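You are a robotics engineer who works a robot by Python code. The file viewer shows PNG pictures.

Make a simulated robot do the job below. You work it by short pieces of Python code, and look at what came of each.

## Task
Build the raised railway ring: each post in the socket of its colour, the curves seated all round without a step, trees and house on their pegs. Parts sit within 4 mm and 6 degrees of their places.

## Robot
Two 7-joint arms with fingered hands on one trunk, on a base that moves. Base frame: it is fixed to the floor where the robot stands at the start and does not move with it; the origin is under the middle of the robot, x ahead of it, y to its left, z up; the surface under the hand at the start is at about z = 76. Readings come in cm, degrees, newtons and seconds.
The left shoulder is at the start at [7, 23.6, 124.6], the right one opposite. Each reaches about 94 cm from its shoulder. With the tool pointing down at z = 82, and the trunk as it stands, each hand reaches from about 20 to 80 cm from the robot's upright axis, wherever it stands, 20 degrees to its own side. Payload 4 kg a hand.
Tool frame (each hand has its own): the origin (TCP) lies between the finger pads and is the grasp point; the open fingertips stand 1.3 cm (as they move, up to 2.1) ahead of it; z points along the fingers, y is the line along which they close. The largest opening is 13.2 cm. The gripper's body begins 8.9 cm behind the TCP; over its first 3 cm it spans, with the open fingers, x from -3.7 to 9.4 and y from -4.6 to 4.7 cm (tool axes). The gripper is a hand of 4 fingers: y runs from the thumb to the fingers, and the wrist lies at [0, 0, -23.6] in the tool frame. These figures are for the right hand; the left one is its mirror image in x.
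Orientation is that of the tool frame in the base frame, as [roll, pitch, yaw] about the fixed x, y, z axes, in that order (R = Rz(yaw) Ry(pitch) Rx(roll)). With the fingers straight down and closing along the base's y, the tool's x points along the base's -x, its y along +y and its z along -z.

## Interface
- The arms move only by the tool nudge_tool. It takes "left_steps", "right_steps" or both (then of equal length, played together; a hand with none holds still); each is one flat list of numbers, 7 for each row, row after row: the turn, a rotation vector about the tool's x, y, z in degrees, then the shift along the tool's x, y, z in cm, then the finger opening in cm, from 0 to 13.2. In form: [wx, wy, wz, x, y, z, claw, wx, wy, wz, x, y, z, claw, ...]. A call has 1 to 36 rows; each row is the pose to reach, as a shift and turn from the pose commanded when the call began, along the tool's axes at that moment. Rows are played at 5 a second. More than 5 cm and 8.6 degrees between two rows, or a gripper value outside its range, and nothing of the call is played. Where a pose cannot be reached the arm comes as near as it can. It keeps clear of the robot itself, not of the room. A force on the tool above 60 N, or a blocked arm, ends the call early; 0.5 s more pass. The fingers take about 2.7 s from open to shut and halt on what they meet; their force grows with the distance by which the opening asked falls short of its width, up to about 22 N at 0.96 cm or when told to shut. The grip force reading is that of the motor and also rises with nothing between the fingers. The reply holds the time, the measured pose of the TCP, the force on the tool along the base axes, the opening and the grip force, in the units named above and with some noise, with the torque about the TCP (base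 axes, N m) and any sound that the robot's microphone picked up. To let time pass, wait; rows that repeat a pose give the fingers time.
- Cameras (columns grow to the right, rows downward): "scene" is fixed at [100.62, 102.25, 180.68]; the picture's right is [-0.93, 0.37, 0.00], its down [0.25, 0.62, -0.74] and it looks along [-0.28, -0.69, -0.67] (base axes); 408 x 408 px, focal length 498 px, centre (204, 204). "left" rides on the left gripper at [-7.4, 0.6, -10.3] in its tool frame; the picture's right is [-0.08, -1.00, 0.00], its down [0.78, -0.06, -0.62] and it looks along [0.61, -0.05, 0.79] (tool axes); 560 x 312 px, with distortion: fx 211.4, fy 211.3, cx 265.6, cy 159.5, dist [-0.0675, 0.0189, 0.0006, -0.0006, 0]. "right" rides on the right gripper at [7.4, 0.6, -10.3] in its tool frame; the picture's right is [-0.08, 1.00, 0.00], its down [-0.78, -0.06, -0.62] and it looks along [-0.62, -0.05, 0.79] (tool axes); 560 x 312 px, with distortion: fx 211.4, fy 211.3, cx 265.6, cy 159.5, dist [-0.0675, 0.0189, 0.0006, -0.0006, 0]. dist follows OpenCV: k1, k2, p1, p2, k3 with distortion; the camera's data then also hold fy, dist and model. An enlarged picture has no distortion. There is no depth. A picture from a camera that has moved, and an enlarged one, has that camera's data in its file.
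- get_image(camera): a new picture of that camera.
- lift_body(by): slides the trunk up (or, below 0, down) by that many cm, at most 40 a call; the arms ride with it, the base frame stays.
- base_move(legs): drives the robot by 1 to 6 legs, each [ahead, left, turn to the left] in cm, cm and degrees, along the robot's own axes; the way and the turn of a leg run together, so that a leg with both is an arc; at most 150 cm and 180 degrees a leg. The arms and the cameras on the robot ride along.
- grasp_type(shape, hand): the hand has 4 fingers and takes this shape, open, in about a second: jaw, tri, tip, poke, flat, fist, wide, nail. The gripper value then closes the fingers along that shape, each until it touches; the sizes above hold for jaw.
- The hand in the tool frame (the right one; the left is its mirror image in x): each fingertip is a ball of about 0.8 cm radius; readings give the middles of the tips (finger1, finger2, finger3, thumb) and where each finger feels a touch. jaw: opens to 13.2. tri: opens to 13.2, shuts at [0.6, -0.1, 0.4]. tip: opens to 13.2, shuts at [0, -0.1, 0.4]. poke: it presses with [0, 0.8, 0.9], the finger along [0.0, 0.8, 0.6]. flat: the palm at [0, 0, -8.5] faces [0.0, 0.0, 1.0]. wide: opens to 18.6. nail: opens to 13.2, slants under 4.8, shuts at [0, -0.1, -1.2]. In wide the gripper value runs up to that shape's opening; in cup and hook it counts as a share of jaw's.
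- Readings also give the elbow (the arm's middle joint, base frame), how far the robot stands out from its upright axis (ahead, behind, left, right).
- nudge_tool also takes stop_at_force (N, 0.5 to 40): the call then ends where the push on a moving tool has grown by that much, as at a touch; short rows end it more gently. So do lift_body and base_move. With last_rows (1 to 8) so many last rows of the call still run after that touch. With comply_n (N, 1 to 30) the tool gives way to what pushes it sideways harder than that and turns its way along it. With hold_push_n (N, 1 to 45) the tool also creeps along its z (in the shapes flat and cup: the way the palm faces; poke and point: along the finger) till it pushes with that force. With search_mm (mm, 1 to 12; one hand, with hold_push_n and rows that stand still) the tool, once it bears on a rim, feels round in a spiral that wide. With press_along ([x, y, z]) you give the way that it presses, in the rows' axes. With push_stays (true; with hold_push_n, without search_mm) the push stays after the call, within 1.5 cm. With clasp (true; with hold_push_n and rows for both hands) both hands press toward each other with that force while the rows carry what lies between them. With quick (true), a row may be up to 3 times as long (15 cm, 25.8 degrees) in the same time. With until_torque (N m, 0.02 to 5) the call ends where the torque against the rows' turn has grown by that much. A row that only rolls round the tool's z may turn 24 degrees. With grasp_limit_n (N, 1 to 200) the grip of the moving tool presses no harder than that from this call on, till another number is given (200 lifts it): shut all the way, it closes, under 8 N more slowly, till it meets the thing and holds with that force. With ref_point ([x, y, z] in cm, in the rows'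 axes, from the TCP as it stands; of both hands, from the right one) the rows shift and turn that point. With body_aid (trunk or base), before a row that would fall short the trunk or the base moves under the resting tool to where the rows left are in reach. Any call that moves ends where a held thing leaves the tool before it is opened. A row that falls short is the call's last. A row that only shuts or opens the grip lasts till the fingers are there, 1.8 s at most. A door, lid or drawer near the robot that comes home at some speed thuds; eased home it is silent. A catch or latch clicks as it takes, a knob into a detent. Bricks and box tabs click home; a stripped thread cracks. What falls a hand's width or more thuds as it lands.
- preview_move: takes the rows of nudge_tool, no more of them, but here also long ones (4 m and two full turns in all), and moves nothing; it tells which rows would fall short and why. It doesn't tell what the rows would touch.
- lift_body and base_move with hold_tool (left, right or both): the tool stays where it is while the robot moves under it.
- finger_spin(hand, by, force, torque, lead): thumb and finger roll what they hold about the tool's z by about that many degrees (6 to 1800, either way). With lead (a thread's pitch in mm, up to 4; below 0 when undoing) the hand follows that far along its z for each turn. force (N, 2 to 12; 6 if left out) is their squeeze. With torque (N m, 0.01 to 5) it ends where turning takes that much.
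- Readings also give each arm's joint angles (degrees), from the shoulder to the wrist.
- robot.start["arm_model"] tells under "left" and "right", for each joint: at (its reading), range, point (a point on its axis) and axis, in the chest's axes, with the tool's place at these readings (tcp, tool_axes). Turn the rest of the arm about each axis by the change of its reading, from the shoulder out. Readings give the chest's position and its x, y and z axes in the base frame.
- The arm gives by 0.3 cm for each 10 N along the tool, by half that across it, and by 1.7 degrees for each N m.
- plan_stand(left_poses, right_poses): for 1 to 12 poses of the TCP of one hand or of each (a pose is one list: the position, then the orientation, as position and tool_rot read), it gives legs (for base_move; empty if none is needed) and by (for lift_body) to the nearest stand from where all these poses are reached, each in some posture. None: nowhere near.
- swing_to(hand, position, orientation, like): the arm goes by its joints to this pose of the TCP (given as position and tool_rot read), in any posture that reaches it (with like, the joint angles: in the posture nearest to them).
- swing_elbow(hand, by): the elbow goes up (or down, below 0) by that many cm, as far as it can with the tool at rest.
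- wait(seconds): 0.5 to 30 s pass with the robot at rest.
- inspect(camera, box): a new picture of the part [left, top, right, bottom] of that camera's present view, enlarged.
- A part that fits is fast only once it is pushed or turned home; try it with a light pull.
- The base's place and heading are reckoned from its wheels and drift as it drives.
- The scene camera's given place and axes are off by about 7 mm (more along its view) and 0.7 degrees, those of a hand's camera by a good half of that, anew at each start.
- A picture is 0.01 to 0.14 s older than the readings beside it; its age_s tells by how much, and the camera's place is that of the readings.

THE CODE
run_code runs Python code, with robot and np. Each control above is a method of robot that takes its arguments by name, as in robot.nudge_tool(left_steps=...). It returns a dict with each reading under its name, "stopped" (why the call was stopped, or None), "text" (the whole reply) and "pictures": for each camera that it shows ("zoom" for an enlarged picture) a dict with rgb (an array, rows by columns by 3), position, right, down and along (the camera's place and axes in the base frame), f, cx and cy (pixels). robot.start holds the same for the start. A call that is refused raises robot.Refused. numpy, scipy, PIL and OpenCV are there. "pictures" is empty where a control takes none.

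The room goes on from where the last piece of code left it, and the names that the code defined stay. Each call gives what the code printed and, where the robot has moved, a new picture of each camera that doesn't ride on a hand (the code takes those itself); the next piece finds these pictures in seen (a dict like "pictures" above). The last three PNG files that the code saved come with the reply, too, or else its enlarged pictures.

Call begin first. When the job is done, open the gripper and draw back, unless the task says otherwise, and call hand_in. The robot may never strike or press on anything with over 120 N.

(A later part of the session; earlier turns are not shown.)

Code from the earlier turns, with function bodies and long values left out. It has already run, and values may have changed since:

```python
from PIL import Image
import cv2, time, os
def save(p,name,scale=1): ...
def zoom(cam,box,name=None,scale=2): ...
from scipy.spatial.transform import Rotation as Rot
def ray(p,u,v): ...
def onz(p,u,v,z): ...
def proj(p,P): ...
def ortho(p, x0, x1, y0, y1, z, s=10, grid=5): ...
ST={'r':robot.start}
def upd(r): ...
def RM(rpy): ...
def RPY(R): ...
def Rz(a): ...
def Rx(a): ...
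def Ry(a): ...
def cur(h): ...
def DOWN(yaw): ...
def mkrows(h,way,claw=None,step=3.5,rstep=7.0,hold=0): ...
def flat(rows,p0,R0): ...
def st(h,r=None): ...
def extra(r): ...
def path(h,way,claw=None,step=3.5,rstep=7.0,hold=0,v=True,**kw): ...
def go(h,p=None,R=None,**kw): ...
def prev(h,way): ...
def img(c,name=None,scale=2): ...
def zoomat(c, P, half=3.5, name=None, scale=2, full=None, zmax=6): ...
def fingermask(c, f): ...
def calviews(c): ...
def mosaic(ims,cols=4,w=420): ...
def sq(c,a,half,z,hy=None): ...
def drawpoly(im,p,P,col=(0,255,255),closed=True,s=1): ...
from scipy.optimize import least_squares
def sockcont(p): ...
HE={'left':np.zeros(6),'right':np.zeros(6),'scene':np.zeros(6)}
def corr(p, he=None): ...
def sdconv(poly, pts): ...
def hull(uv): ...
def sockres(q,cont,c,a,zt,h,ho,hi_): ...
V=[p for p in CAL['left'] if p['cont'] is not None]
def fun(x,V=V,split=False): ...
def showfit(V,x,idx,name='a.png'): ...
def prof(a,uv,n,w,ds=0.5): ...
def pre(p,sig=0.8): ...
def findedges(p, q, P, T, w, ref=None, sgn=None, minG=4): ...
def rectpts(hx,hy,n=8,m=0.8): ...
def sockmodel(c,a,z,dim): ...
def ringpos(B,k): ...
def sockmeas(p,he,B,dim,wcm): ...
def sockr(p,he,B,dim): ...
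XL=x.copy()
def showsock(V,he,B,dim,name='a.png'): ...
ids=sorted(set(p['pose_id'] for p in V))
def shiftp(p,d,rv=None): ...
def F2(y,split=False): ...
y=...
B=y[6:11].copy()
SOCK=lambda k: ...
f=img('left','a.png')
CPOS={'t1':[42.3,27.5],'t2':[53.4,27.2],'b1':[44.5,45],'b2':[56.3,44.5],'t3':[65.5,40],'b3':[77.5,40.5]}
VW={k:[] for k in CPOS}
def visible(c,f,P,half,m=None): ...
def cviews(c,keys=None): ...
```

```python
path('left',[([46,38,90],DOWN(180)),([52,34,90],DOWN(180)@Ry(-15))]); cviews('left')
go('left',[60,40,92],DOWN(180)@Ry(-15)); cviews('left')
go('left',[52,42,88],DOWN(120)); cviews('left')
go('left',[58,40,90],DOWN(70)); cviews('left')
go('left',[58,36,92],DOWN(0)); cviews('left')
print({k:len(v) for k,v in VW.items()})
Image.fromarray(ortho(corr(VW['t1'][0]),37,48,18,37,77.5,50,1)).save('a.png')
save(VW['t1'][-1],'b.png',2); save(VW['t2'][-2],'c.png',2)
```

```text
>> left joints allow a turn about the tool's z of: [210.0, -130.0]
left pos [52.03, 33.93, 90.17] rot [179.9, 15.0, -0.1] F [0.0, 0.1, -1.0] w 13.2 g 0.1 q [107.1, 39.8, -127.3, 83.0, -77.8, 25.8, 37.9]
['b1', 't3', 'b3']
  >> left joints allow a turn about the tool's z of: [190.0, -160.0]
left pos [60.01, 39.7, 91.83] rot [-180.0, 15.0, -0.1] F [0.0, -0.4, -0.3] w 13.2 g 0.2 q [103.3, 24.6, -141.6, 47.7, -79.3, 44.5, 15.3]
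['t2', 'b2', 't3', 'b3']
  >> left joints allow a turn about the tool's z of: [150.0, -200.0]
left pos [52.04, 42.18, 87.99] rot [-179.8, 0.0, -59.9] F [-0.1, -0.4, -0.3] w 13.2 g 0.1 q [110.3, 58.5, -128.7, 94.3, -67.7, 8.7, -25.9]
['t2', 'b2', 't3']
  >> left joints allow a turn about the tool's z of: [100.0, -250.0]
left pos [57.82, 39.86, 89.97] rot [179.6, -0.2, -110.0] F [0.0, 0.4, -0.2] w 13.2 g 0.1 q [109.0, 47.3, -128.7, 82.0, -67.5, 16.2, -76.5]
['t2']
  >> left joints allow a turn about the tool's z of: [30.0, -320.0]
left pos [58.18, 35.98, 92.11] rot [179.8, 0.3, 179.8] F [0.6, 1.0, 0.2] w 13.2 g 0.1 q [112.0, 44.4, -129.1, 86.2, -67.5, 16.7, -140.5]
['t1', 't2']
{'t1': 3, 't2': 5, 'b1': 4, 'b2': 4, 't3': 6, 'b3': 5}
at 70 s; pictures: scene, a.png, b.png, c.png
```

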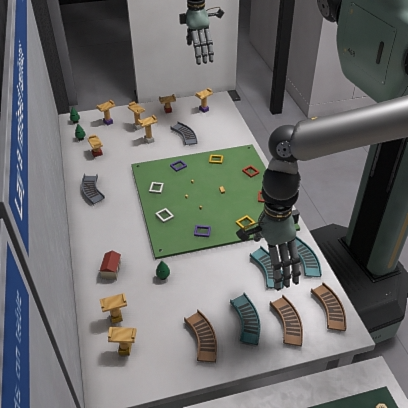

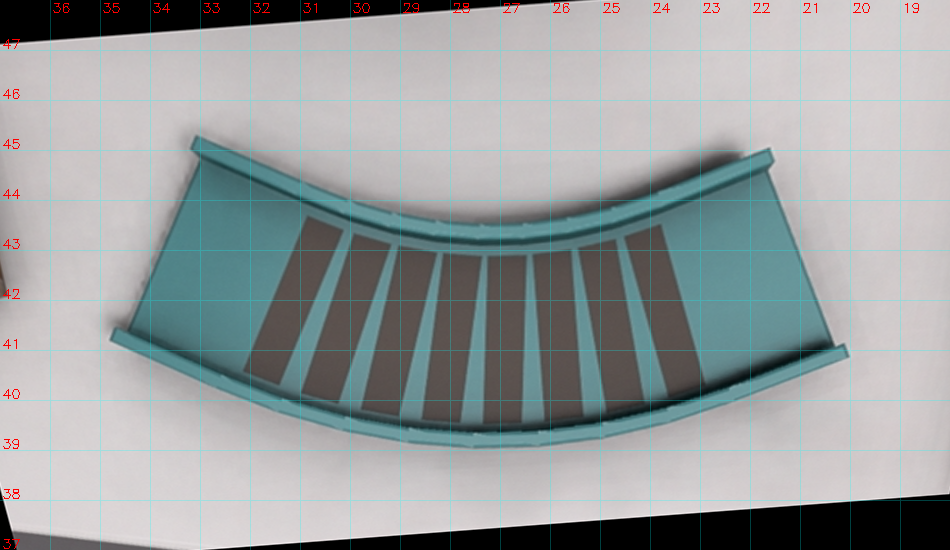

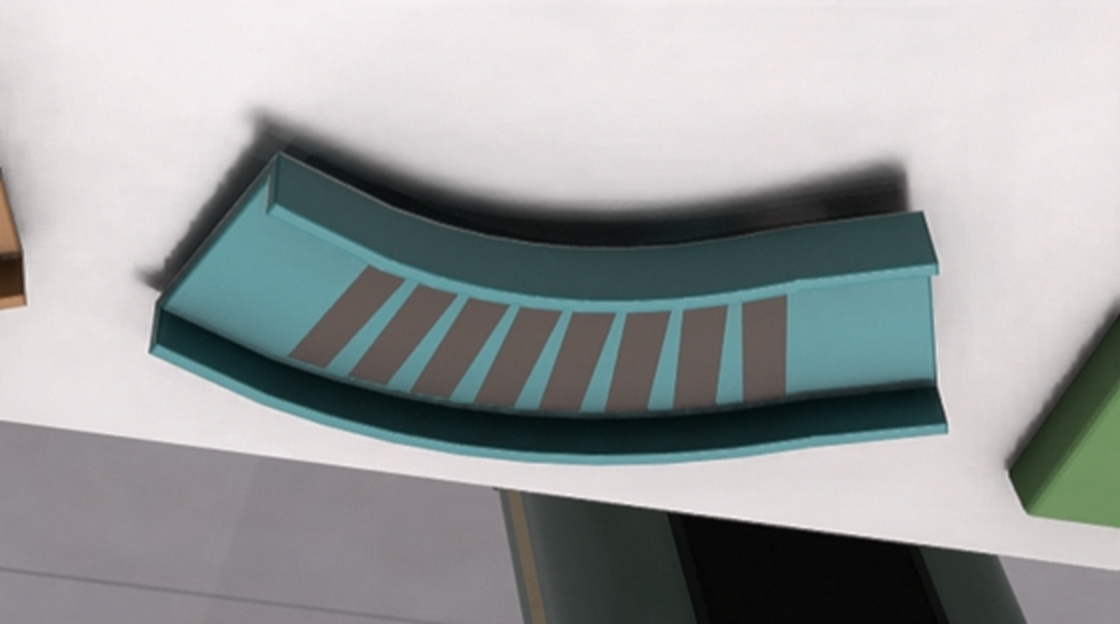

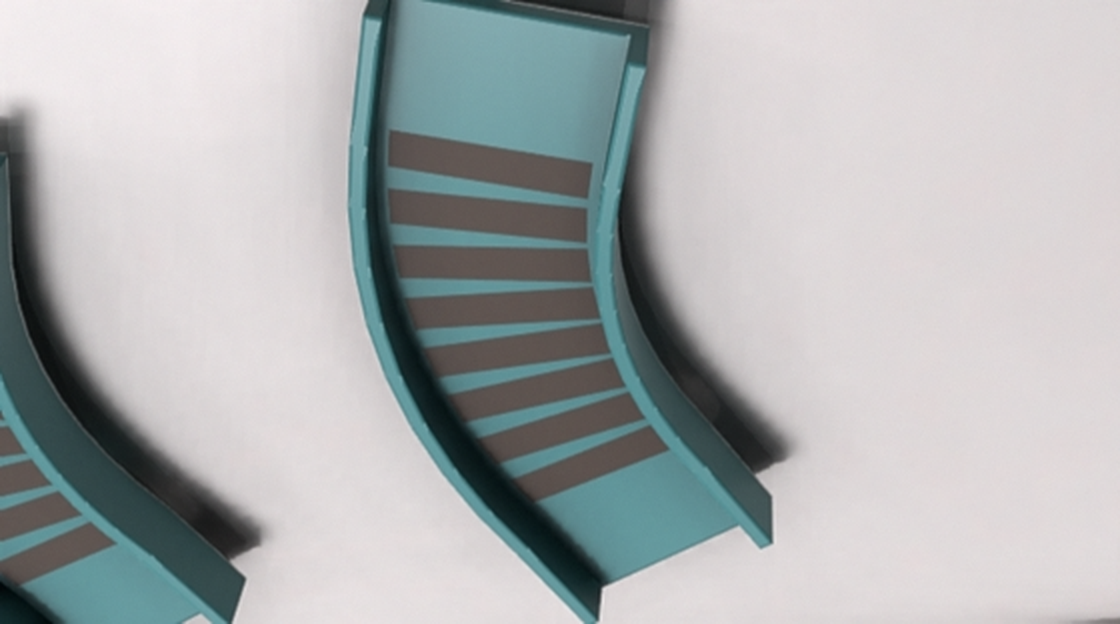

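```python
RR=17.0
def raytri(O,P,tri,eps=0.06):
    # is segment P->O blocked by any triangle
    D=O-P; L=np.linalg.norm(D,axis=1); D=D/L[:,None]
    e1=tri[:,1]-tri[:,0]; e2=tri[:,2]-tri[:,0]
    h=np.cross(D[:,None,:],e2[None]); a=(h*e1[None]).sum(-1); a=np.where(np.abs(a)<1e-9,1e-9,a)
    s_=P[:,None,:]-tri[None,:,0]; u=(s_*h).sum(-1)/a; qv=np.cross(s_,e1[None]); v=(qv*D[:,None,:]).sum(-1)/a; t=(qv*e2[None]).sum(-1)/a
    return ((u>=0)&(v>=0)&(u+v<=1)&(t>eps)&(t<L[:,None])).any(1)
def quad(a,b,c,d): return [[a,b,c],[a,c,d]]
def segs2pts(S,N):
    S=np.asarray(S,float); idx=np.repeat(np.arange(len(S)),N); t=np.concatenate([(np.arange(n)+.5)/n for n in N])
    A,Bb=S[idx,0],S[idx,1]; T=Bb-A; T/=np.linalg.norm(T,axis=1)[:,None]+1e-12
    return A+(Bb-A)*t[:,None],T
# curve dims: Lp,gap,w,tw,H,tf,dz,sleeper half len, sleeper half width, sleeper z
def curve_st(d,sg):
    Lp,g=d[0],d[1]; dz=d[6]*sg; h=np.radians(22.5); r=RR-Lp/np.tan(h)
    th=np.linspace(-h,h,9); n=np.c_[np.cos(th),np.sin(th),0*th]; c=n*r-[r,0,0]; c[:,2]=np.linspace(-dz/2,dz/2,9)
    t0=np.array([-n[0,1],n[0,0],0]); t1=np.array([-n[-1,1],n[-1,0],0])
    return np.r_[[c[0]-t0*(Lp-g)],c,[c[-1]+t1*(Lp-g)]],np.r_[n[:1],n,n[-1:]]
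def curve_Dm(d): h=np.radians(22.5); return d[0]/np.sin(h)+RR-d[0]/np.tan(h)
def curve_model(d,sg,mesh=False):
    c,n=curve_st(d,sg); w,tw,H,tf=d[2:6]; Z=np.array([0,0,1.])
    sec=[(-w,0),(-w,H),(-w+tw,H),(-w+tw,tf),(w-tw,tf),(w-tw,H),(w,H),(w,0)]
    L=np.array([c+n*a+Z*b for a,b in sec])
    if mesh:
        tr=[]
        for j in range(8):
            k=(j+1)%8
            for i in range(10): tr+=quad(L[j,i],L[j,i+1],L[k,i+1],L[k,i])
        return np.array(tr)
    S=[];N=[]
    for j in (0,1,2,5,6,7):
        for i in range(10): S.append((L[j,i],L[j,i+1])); N.append(4 if i in(0,9) else 2)
    for i in (0,10):
        for j,m in ((0,3),(1,1),(2,2),(3,6),(4,2),(5,1),(6,3),(7,6)): S.append((L[j,i],L[(j+1)%8,i])); N.append(m)
    for i in range(1,9):
        m=(c[i]+c[i+1])/2+Z*d[9]; t=c[i+1]-c[i]; t=t/np.linalg.norm(t); nn=n[i]+n[i+1]; nn/=np.linalg.norm(nn)
        for s_ in (1,-1):
            S.append((m+s_*t*d[8]-nn*d[7],m+s_*t*d[8]+nn*d[7])); N.append(3)
            S.append((m+s_*nn*d[7]-t*d[8],m+s_*nn*d[7]+t*d[8])); N.append(1)
    return segs2pts(S,N)
def T6(x): return Rz(x[3])@Ry(x[4])@Rx(x[5]),np.array(x[:3])   # x,y,z,yaw,pitch,roll
def to6(R,t): r=RPY(R); return np.r_[t,r[2],r[1],r[0]]
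def measure(p,q,P,T,tri,wcm,minG=2.0,occ=None):
    dep=(P-q['position'])@q['along']; w=np.clip(wcm*q['f']/dep,2,40)
    uv,n,ok=findedges(p,q,P,T,w,minG=minG)
    if tri is not None: ok&=~raytri(q['position'],P,tri)
    vd=P-q['position']; vd/=np.linalg.norm(vd,axis=1)[:,None]; ok&=np.abs((vd*T).sum(1))<0.97
    if occ is not None:
        H,W=occ.shape; u=proj(q,P); ok&=~occ[np.clip(u[:,1].astype(int),0,H-1),np.clip(u[:,0].astype(int),0,W-1)]
    return uv,n,ok
def eres(q,P,m):
    uv,n,ok=m; P=P[ok]
    return ((proj(q,P)-uv[ok])*n[ok]).sum(1)*((P-q['position'])@q['along'])/q['f']*10
def overlay(p,q,P,m=None,s=2,im=None,col=(0,255,255)):
    if im is None: im=cv2.resize(p['rgb'],None,fx=s,fy=s,interpolation=cv2.INTER_CUBIC)
    uv=(proj(q,P)+.5)*s-.5
    for i,pt in enumerate(uv):
        if (m is None or m[2][i]) and abs(pt[0])<5000 and abs(pt[1])<5000: cv2.circle(im,(int(pt[0]*16),int(pt[1]*16)),24,col,-1,cv2.LINE_AA,4)
    return im
CD=np.array([2.2,0.1,2.15,0.28,1.4,0.3,1.0,1.65,0.39,0.31])
# teal t1: convex side to -x => yaw 180; local +y = base -y (raised end)
x=np.array([41.2,27.3,76.9,179,0,-5]); 
R,t=T6(x); P,T=curve_model(CD,1); P=P@R.T+t
Image.fromarray(mosaic([overlay(p,corr(p),P) for p in VW['t1']],2,840)).save('a.png')
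```

```text
at 70 s; pictures: a.png
```

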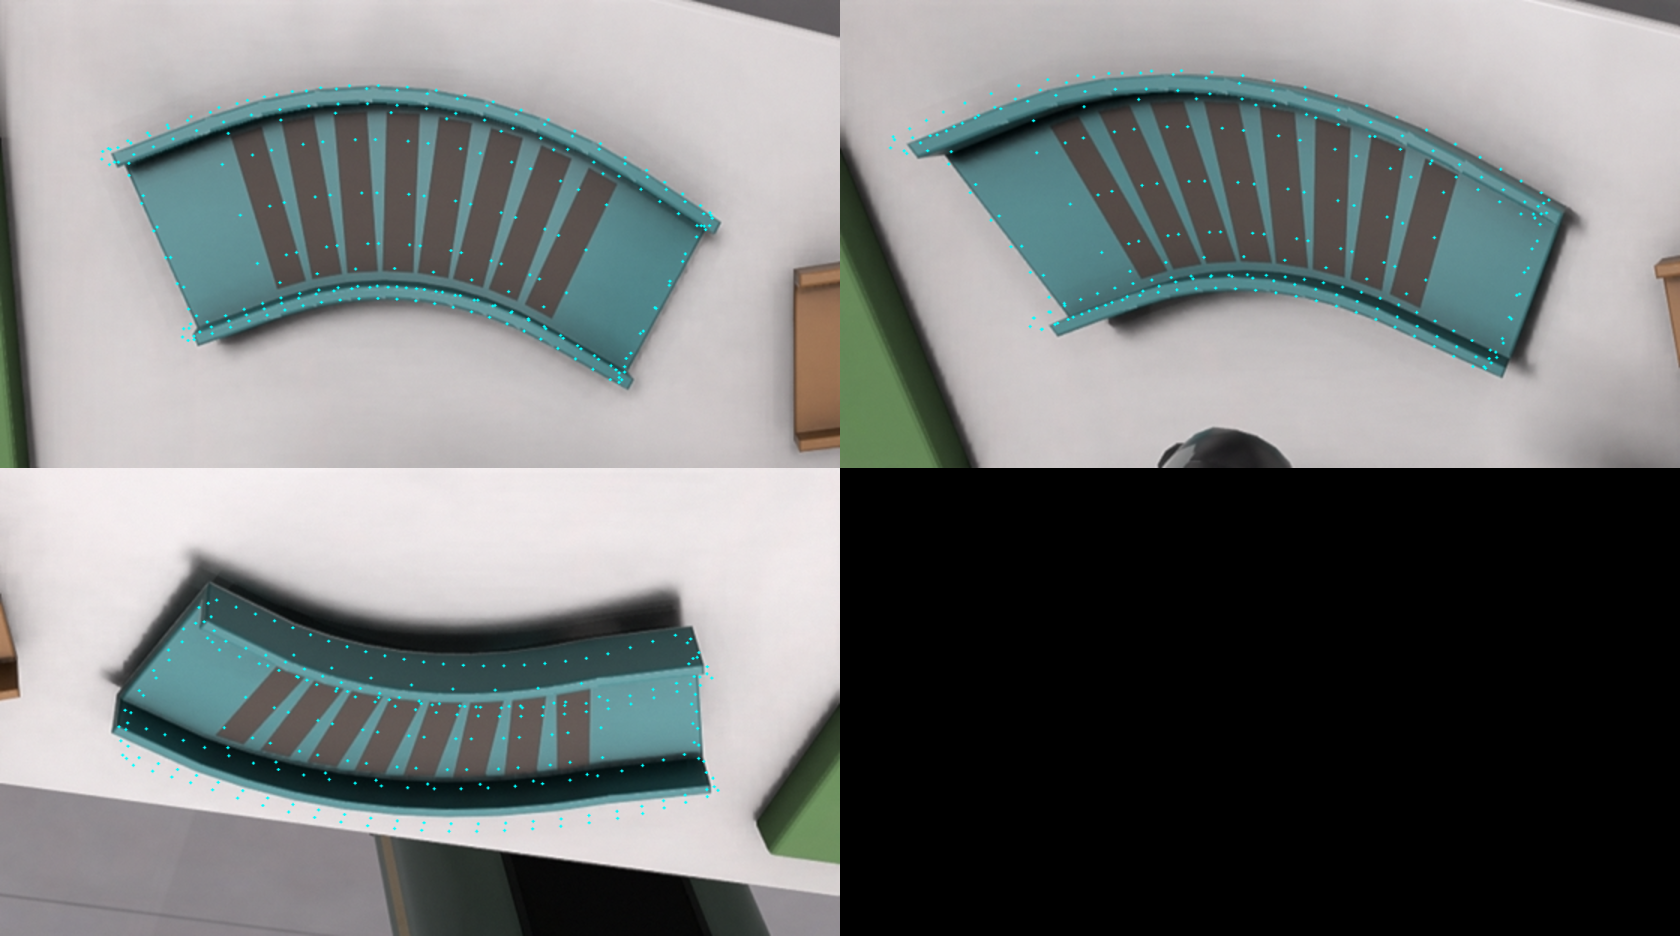

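```python
def emaps(p,g0=6.):
    if '_E' not in p:
        a=cv2.GaussianBlur(p['rgb'].astype(np.float32),(0,0),1.0)
        gx=cv2.Sobel(a,cv2.CV_32F,1,0,ksize=1)/2; gy=cv2.Sobel(a,cv2.CV_32F,0,1,ksize=1)/2
        lum=cv2.GaussianBlur(a.mean(2),(0,0),3); sc=(100/(lum+30))**0.5
        E=[]
        for k in range(8):
            c,s=np.cos(k*np.pi/8),np.sin(k*np.pi/8)
            g=np.linalg.norm(gx*c+gy*s,axis=2)*sc; h=np.linalg.norm(-gx*s+gy*c,axis=2)*sc
            E.append(np.tanh(np.maximum(g-1.2*h-0.5,0)/g0).astype(np.float32))
        p['_E']=E
    return p['_E']
rng=np.random.default_rng(0)
def coarse(views,P0,T0,tri0,x,sd,qs=None,occs=None,pop=300,sig=(0.2,0.15,0.1,0.07,0.05,0.03),reps=3,fx=None):
    x=np.array(x,float); sd=np.array(sd,float); qs=qs or [corr(p) for p in views]; fx=fx or T6
    for sg in sig:
        R,t=fx(x); P=P0@R.T+t; T=T0@R.T; D=[]
        for i,(p,q) in enumerate(zip(views,qs)):
            vis=np.ones(len(P),bool) if tri0 is None else ~raytri((q['position']-t)@R,P0,tri0)
            uv=proj(q,P); H,W=p['rgb'].shape[:2]; vis&=(uv[:,0]>0)&(uv[:,0]<W-1)&(uv[:,1]>0)&(uv[:,1]<H-1)
            if occs is not None and occs[i] is not None: vis&=~occs[i][np.clip(uv[:,1].astype(int),0,H-1),np.clip(uv[:,0].astype(int),0,W-1)]
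            t2=proj(q,P+0.02*T)-uv; k=np.round((np.arctan2(t2[:,1],t2[:,0])+np.pi/2)/(np.pi/8)).astype(int)%8
            s_=max(0.6,sg*q['f']/((t-q['position'])@q['along']))
            D.append((q,P0[vis],k[vis],np.array([cv2.GaussianBlur(e,(0,0),s_) for e in emaps(p)])))
        for rep in range(reps):
            X=x+rng.normal(size=(pop,len(x)))*sd; X[0]=x
            RT=[fx(xx) for xx in X]; Rs=np.array([a for a,b in RT]); ts=np.array([b for a,b in RT]); sc=0
            for q,Pv,k,E in D:
                uv=proj(q,np.einsum('nij,pj->npi',Rs,Pv)+ts[:,None]); H,W=E.shape[1:]
                sc=sc+E[k[None],np.clip(np.round(uv[...,1]).astype(int),0,H-1),np.clip(np.round(uv[...,0]).astype(int),0,W-1)].sum(1)
            e=X[np.argsort(-sc)[:max(8,pop//12)]]; x=e.mean(0); sd=0.5*sd+0.5*e.std(0)
    return x,sc.max()/max(1,sum(len(d[1]) for d in D))
SG={'t':1,'b':-1,'g':0}
init={'t1':[41.2,27.4,179],'t2':[52.3,27.2,179],'b1':[43.5,44.8,171],'b2':[55.2,44.3,171],'t3':[64.2,40,167],'b3':[76.4,40.5,175]}
CX={}; t0=time.time()
for k,v in init.items():
    sg=SG[k[0]]; P0,T0=curve_model(CD,sg); tri=curve_model(CD,sg,True)
    CX[k],sc=coarse(VW[k],P0,T0,tri,[v[0],v[1],76.6,v[2],0,-5*sg],[.4,.4,.2,3,2,2]); print(k,CX[k],sc,time.time()-t0)
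ims=[]
for k in CX:
    R,t=T6(CX[k]); P=curve_model(CD,SG[k[0]])[0]@R.T+t; p=VW[k][2]; ims.append(overlay(p,corr(p),P))
Image.fromarray(mosaic(ims,2,840)).save('a.png')
```

```text
t1 [ 41.331  27.545  76.527 178.988   2.45   -5.732] 0.59546596 1.179936170578003
t2 [ 52.397  27.11   76.53  178.684  -0.234  -5.842] 0.5728537 3.057605266571045
b1 [ 43.856  44.243  76.356 169.195   5.334   5.805] 0.5364262 4.458120346069336
b2 [ 55.572  43.936  76.422 169.204   3.957   4.329] 0.5413567 5.460988521575928
t3 [ 64.699  39.921  76.451 168.312   3.669  -4.403] 0.5674191 6.927537441253662
b3 [ 76.476  40.34   76.434 172.483   3.299   7.277] 0.54515964 8.137171030044556
at 70 s; pictures: a.png
```

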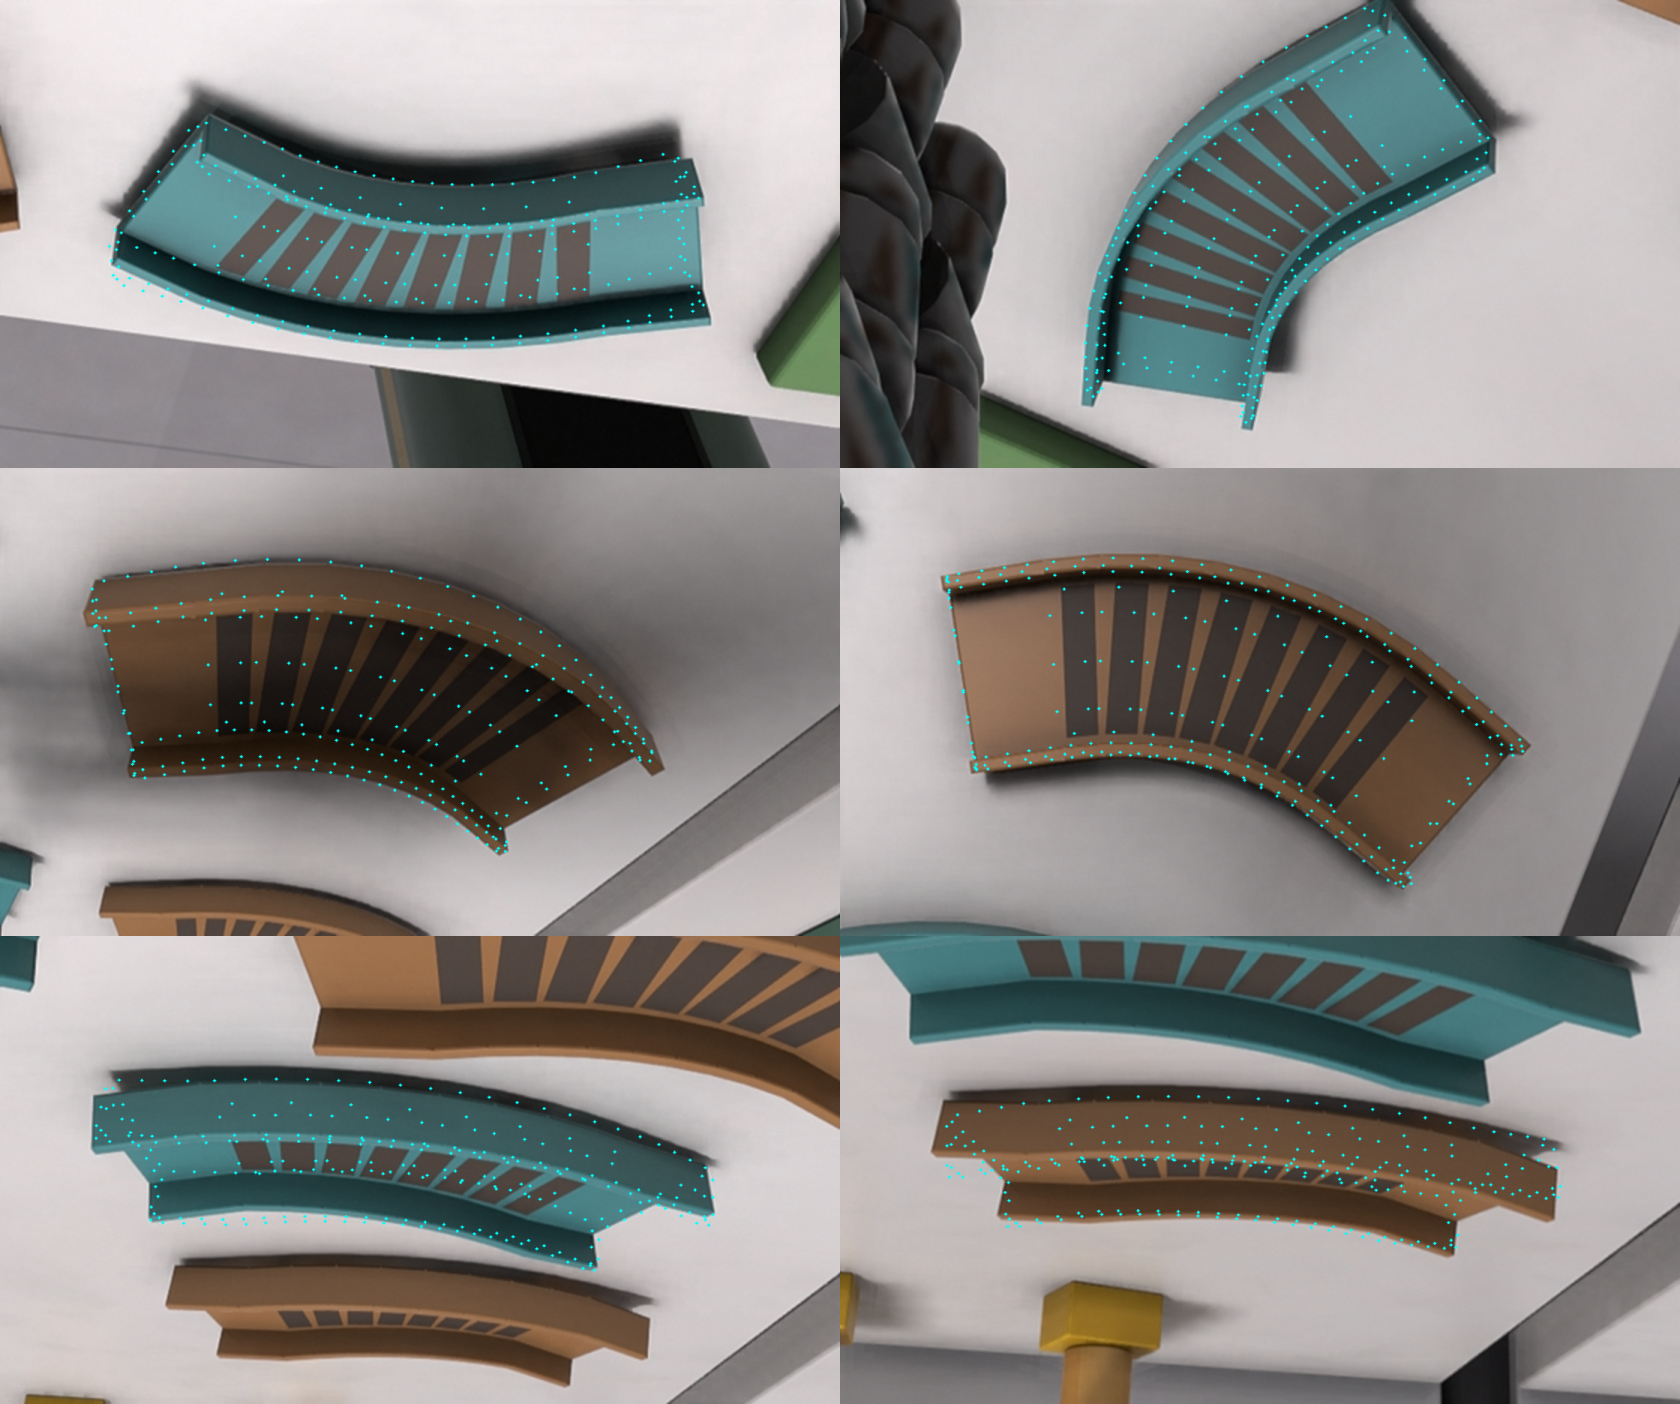

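```python
CD=np.array([2.55,0.03,2.15,0.28,1.2,0.25,1.0,1.65,0.39,0.26])
for k in CX:
    sg=SG[k[0]]; P0,T0=curve_model(CD,sg); tri=curve_model(CD,sg,True)
    CX[k],sc=coarse(VW[k],P0,T0,tri,CX[k]+[0,0,.1,0,0,0],[.2,.2,.15,2,2,2]); print(k,CX[k],sc)
keys=list(CX); pids=sorted(set(p['pose_id'] for k in keys for p in VW[k])); nd=len(CD)
def unpack(z): return z[:nd],z[nd:nd+6*len(keys)].reshape(-1,6),z[nd+6*len(keys):].reshape(-1,3)
QC={id(p):corr(p) for k in keys for p in VW[k]}
def qq(p,off): q=dict(QC[id(p)]); q['position']=q['position']+off[pids.index(p['pose_id'])]; return q
def FC(z,split=False):
    d,X,off=unpack(z); M={s:curve_model(d,s)[0] for s in(1,-1)}; out=[]
    for k,x in zip(keys,X):
        R,t=T6(x); P=M[SG[k[0]]]@R.T+t
        out+=[eres(qq(p,off),P,p['m']) for p in VW[k]]
    return out if split else np.concatenate(out+[off.ravel()*10])
z=np.r_[CD,np.concatenate([CX[k] for k in keys]),np.zeros(3*len(pids))]
for w in (0.16,0.13,0.1,0.08,0.06):
    d,X,off=unpack(z)
    for k,x in zip(keys,X):
        R,t=T6(x); P0,T0=curve_model(d,SG[k[0]]); tri=curve_model(d,SG[k[0]],True)@R.T+t
        for p in VW[k]: p['m']=measure(p,qq(p,off),P0@R.T+t,T0@R.T,tri,w)
    s=least_squares(FC,z,loss='cauchy',f_scale=w*3,x_scale='jac',max_nfev=8); z=s.x; print(z[:nd],np.median(np.abs(FC(z))))
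d,X,off=unpack(z); print(X); print(off)
ims=[]
for k,x in zip(keys,X):
    R,t=T6(x); P=curve_model(d,SG[k[0]])[0]@R.T+t; p=VW[k][2]; ims.append(overlay(p,qq(p,off),P,p['m']))
Image.fromarray(mosaic(ims,2,840)).save('a.png')
```

```text
t1 [ 41.284  27.482  76.652 179.213   2.029  -3.688] 0.6379986
t2 [ 52.417  27.108  76.701 178.345   1.871  -4.679] 0.6100308
b1 [ 43.786  44.367  76.549 169.607   3.118   3.507] 0.61620015
b2 [ 55.572  44.02   76.586 168.57    3.695   4.781] 0.5796887
t3 [ 64.646  39.823  76.643 168.496   3.76   -4.51 ] 0.53782016
b3 [ 76.479  40.276  76.631 174.452   3.419   5.247] 0.5648395
[ 2.499  0.104  2.175  0.288  1.255  0.375 -0.385  1.671  0.395  0.387] 0.2527578548824324
[ 2.545  0.207  2.157  0.291  1.259  0.398 -0.923  1.66   0.389  0.411] 0.17026470413990386
[ 7.216  7.312 -0.086 -0.013 -0.056 -0.02   0.044 -0.066 -0.015 -0.021] 0.026467082731886228
[ 7.035  7.032  0.003  0.     0.002  0.001 -0.001  0.002 -0.001  0.001] 0.0003828013470959579
[ 7.042  7.042 -0.    -0.    -0.     0.     0.    -0.     0.    -0.   ] 8.409207237458622e-05
[[ 78.577  38.898 102.183 181.228  -5.902  18.223]
 [ 78.577  38.898 102.183 176.183   7.59   19.013]
 [ 78.577  38.898 102.183 170.458  -2.305  -2.418]
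 [ 78.577  38.898 102.183 171.21    8.982  -3.436]
 [ 78.576  38.898 102.183 171.55   46.682   0.722]
 [ 78.576  38.898 102.183 172.244  51.421  -4.045]]
[[41.216  9.528 -5.06 ]
 [41.237  0.086  2.361]
 [44.996 -0.192 11.714]
 [31.714  5.957  0.41 ]
 [23.483 -0.002 -1.13 ]
 [31.367 -9.639  4.263]
 [18.691 -8.549  2.291]
 [12.587  2.196  0.039]]
at 70 s; pictures: a.png
```

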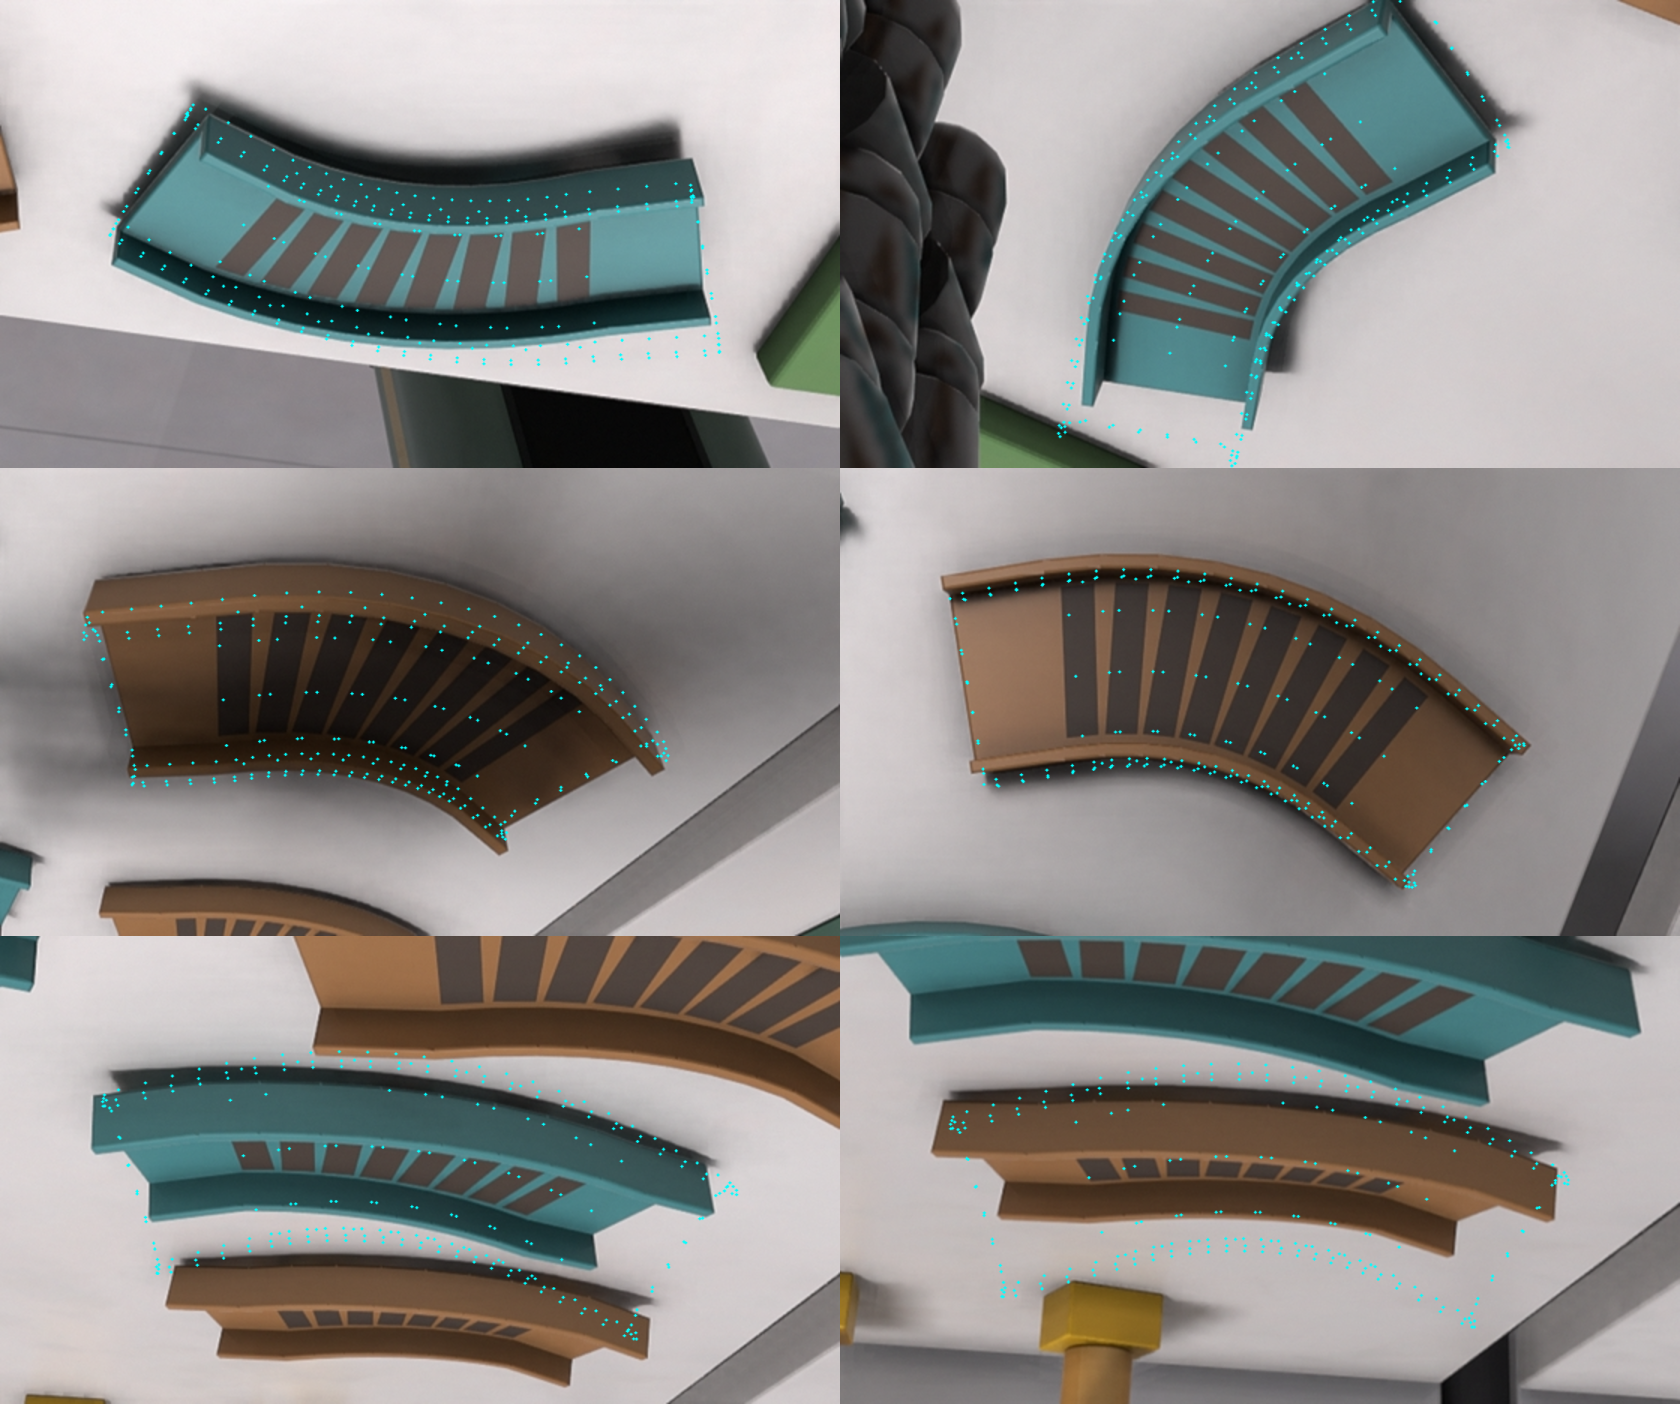

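```python
def measure(p,q,P,T,tri,wcm,minG=2.0,occ=None):
    dep=(P-q['position'])@q['along']; w=np.clip(wcm*q['f']/dep,2,40)
    uv,n,ok=findedges(p,q,P,T,w,minG=minG); ok&=dep>2
    if tri is not None: ok&=~raytri(q['position'],P,tri)
    vd=P-q['position']; vd/=np.linalg.norm(vd,axis=1)[:,None]; ok&=np.abs((vd*T).sum(1))<0.97
    if occ is not None:
        H,W=occ.shape; u=proj(q,P); ok&=~occ[np.clip(u[:,1].astype(int),0,H-1),np.clip(u[:,0].astype(int),0,W-1)]
    return uv,n,ok,dep/q['f']*10
def eres(q,P,m):
    uv,n,ok,sc=m
    return ((proj(q,P[ok])-uv[ok])*n[ok]).sum(1)*sc[ok]
def rob(r,c): return np.sign(r)*c*np.sqrt(np.log1p((r/c)**2))
SG={'t':-1,'b':1,'g':0}
CD=np.array([2.54,0.15,2.16,0.29,1.25,0.38,1.0,1.66,0.39,0.4])
for k in CX:
    sg=SG[k[0]]; P0,T0=curve_model(CD,sg); tri=curve_model(CD,sg,True); x=CX[k].copy(); x[5]=-6*sg; x[4]=1; x[2]=76.5
    CX[k],sc=coarse(VW[k],P0,T0,tri,x,[.2,.2,.15,2,2,2]); print(k,CX[k],sc)
z=np.r_[CD,np.concatenate([CX[k] for k in keys]),np.zeros(3*len(pids))]
for w in (0.13,0.1,0.08,0.06):
    d,X,off=unpack(z)
    for k,x in zip(keys,X):
        R,t=T6(x); P0,T0=curve_model(d,SG[k[0]]); tri=curve_model(d,SG[k[0]],True)@R.T+t
        for p in VW[k]: p['m']=measure(p,qq(p,off),P0@R.T+t,T0@R.T,tri,w)
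    s=least_squares(lambda z:np.r_[rob(np.concatenate(FC(z,True)),w*3),unpack(z)[2].ravel()*10],z,x_scale='jac',max_nfev=8); z=s.x; print(z[:nd],np.median(np.abs(FC(z))))
d,X,off=unpack(z); print(X); print(off)
ims=[]
for k,x in zip(keys,X):
    R,t=T6(x); P=curve_model(d,SG[k[0]])[0]@R.T+t; p=VW[k][2]; ims.append(overlay(p,qq(p,off),P,p['m'])); print(k,P[:,2].min())
Image.fromarray(mosaic(ims,2,840)).save('a.png')
```

```text
t1 [ 41.297  27.423  76.644 178.427   1.963   6.197] 0.7012191
t2 [ 52.441  27.047  76.578 177.858   3.392   6.869] 0.70358896
b1 [ 43.761  44.347  76.629 170.304   3.725  -7.106] 0.6872192
b2 [ 55.572  44.038  76.581 169.685   4.332  -6.302] 0.7061744
t3 [ 64.62   39.731  76.625 168.699   3.761   5.554] 0.6836419
b3 [ 76.454  40.31   76.621 175.762   3.668  -6.274] 0.7593639
[2.466 0.069 2.203 0.299 1.282 0.406 0.972 1.688 0.399 0.426] 0.16819863728004067
[2.445 0.051 2.206 0.299 1.29  0.408 0.99  1.693 0.398 0.424] 0.16154966155296302
[2.444 0.051 2.206 0.299 1.293 0.41  0.992 1.694 0.397 0.423] 0.15321745779074972
[2.448 0.052 2.205 0.3   1.297 0.412 0.996 1.694 0.397 0.425] 0.14789547955286958
[[ 41.32   27.388  76.541 178.403   2.522   5.911]
 [ 52.417  27.043  76.555 177.973   3.055   5.873]
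 [ 43.777  44.369  76.597 170.101   2.393  -5.899]
 [ 55.532  44.057  76.574 169.266   2.576  -5.804]
 [ 64.655  39.746  76.578 168.123   2.599   5.904]
 [ 76.506  40.322  76.585 175.085   2.526  -5.871]]
[[ 0.022 -0.001  0.073]
 [-0.05  -0.039  0.052]
 [ 0.018  0.019  0.036]
 [ 0.064 -0.029 -0.037]
 [-0.008 -0.05   0.038]
 [-0.029 -0.043 -0.057]
 [-0.024  0.05  -0.017]
 [ 0.008  0.094 -0.087]]
t1 76.29595650244208
t2 76.31088525930143
b1 76.35446229010695
b2 76.34167840094622
t3 76.33332087035407
b3 76.34458991714754
at 70 s; pictures: a.png
```

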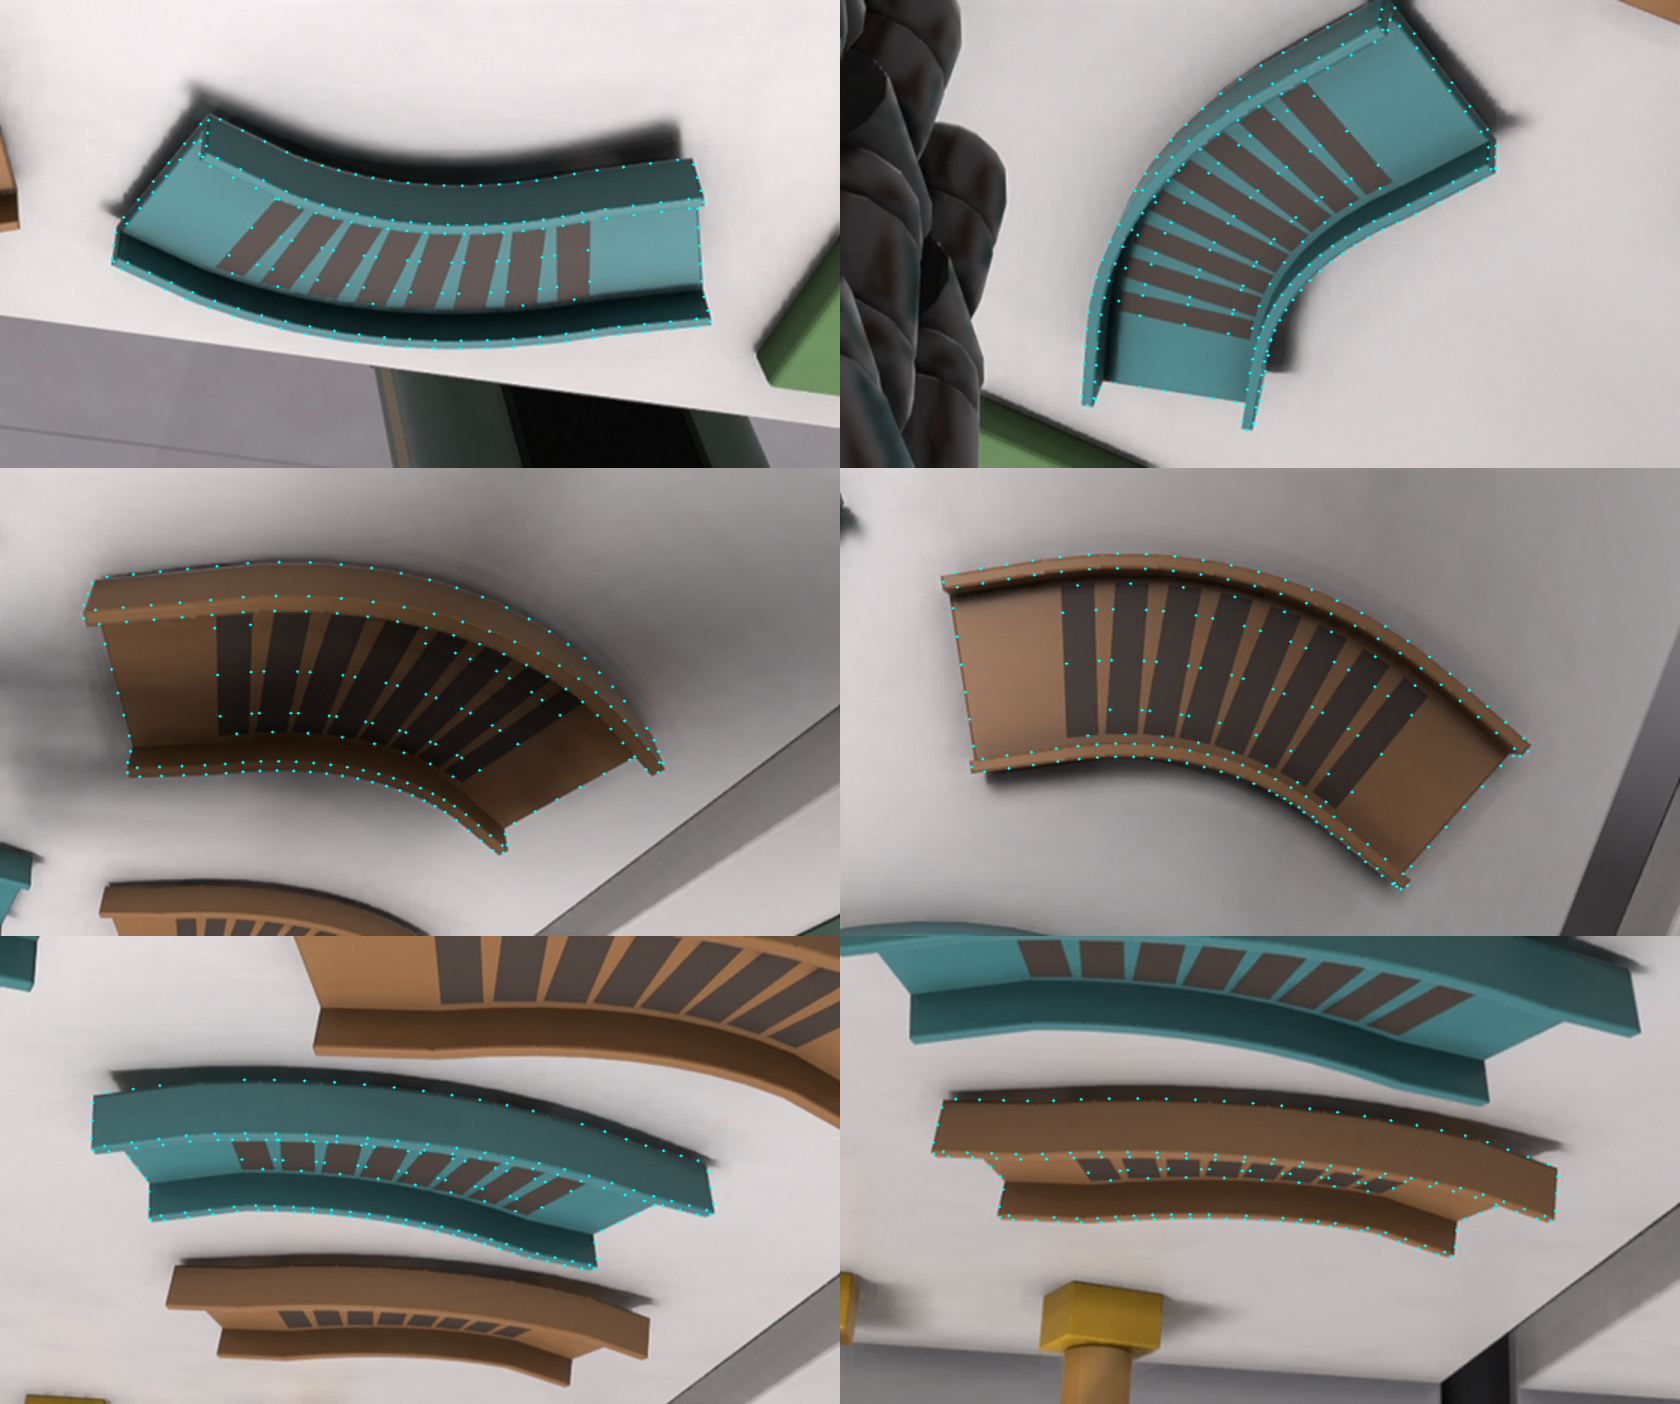

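```python
CD=np.array([2.45,0.05,2.2,0.3,1.3,0.405,1.0,1.695,0.398,0.422])
for k,x in zip(keys,X): CX[k]=x.copy()
path('left',[([52,38,100],DOWN(90)),([45,38,100],DOWN(180))])
go('right',[47,-15,100],DOWN(0)); calviews('right')
for P,R in [([50,-8,103],DOWN(0)@Ry(20)),([48,-8,93],DOWN(0)),([55,-12,97],DOWN(-40)),([55,-14,97],DOWN(45)),([56,-10,95],DOWN(90))]:
    go('right',P,R); calviews('right')
img('right','a.png');
```

```text
>> left joints allow a turn about the tool's z of: [180.0, -160.0]
  >> left joints allow a turn about the tool's z of: [220.0, -120.0]
left pos [44.99, 38.0, 100.04] rot [180.0, 0.1, 0.4] F [0.4, -0.5, -0.1] w 13.2 g 0.1 q [129.2, 65.1, -126.8, 115.3, -83.1, 13.9, 46.2]
  >> right joints allow a turn about the tool's z of: [90.0, -250.0]
right pos [46.8, -14.79, 99.68] rot [-179.9, -0.1, 179.9] F [0.2, -0.5, 0.5] w 13.18 g 0.1 q [-63.3, 146.5, 68.2, 116.2, -74.3, 16.9, 80.8]
sockets [0, 5, 6, 7]
  >> right hand out of reach, approached as far as the arm can: row 1 (row 1: joint 1, 2 at its end (1 is at the shoulder); short by 2.2 cm and 6.0 degrees)
  >> right joints allow a turn about the tool's z of: [90.0, -250.0]
right pos [46.98, -14.52, 99.78] rot [179.8, -0.9, 179.9] F [-0.8, -0.1, 1.5] w 13.18 g 0.1 q [-66.0, 146.2, 71.8, 114.9, -77.4, 16.8, 79.7]
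sockets [0, 5, 6, 7]
  >> right hand out of reach, approached as far as the arm can: row 1 (row 1: joint 1, 2 at its end (1 is at the shoulder); short by 2.9 cm and 0.0 degrees)
  >> right joints allow a turn about the tool's z of: [90.0, -250.0]
right pos [46.95, -14.32, 99.63] rot [179.8, -0.9, 179.9] F [-0.9, -0.4, 0.3] w 13.18 g 0.0 q [-66.2, 146.4, 71.6, 114.9, -77.2, 16.6, 79.9]
sockets [0, 5, 6, 7]
  >> right hand out of reach, approached as far as the arm can: row 1 (row 1: joint 1, 2 at its end (1 is at the shoulder); short by 0.9 cm and 3.0 degrees)
  >> right joints allow a turn about the tool's z of: [90.0, -250.0]
right pos [47.69, -14.25, 99.7] rot [179.3, -0.8, 177.1] F [-0.6, 0.2, 0.3] w 13.18 g 0.0 q [-66.4, 146.5, 71.4, 113.7, -76.8, 16.5, 81.9]
sockets [0, 5, 6, 7]
  >> right hand out of reach, approached as far as the arm can: row 1 (row 1: joint 1, 2 at its end (1 is at the shoulder); short by 0.5 cm and 3.0 degrees)
  >> right joints allow a turn about the tool's z of: [90.0, -250.0]
right pos [48.07, -14.55, 99.36] rot [178.8, -0.7, -179.4] F [-0.4, -0.8, -0.4] w 13.18 g 0.0 q [-66.3, 146.4, 70.7, 112.9, -76.1, 16.5, 77.5]
sockets [0, 5, 6, 7]
  >> right hand out of reach, approached as far as the arm can: row 1 (row 1: joint 1, 2 at its end (1 is at the shoulder); short by 0.5 cm and 3.0 degrees)
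  >> right joints allow a turn about the tool's z of: [90.0, -240.0]
right pos [48.26, -14.33, 99.3] rot [179.3, -0.2, -176.0] F [0.3, -0.8, 0.5] w 13.18 g 0.0 q [-66.0, 146.8, 70.2, 112.7, -75.7, 16.2, 74.1]
sockets [0, 5, 6, 7]
at 86 s; pictures: scene, a.png
```

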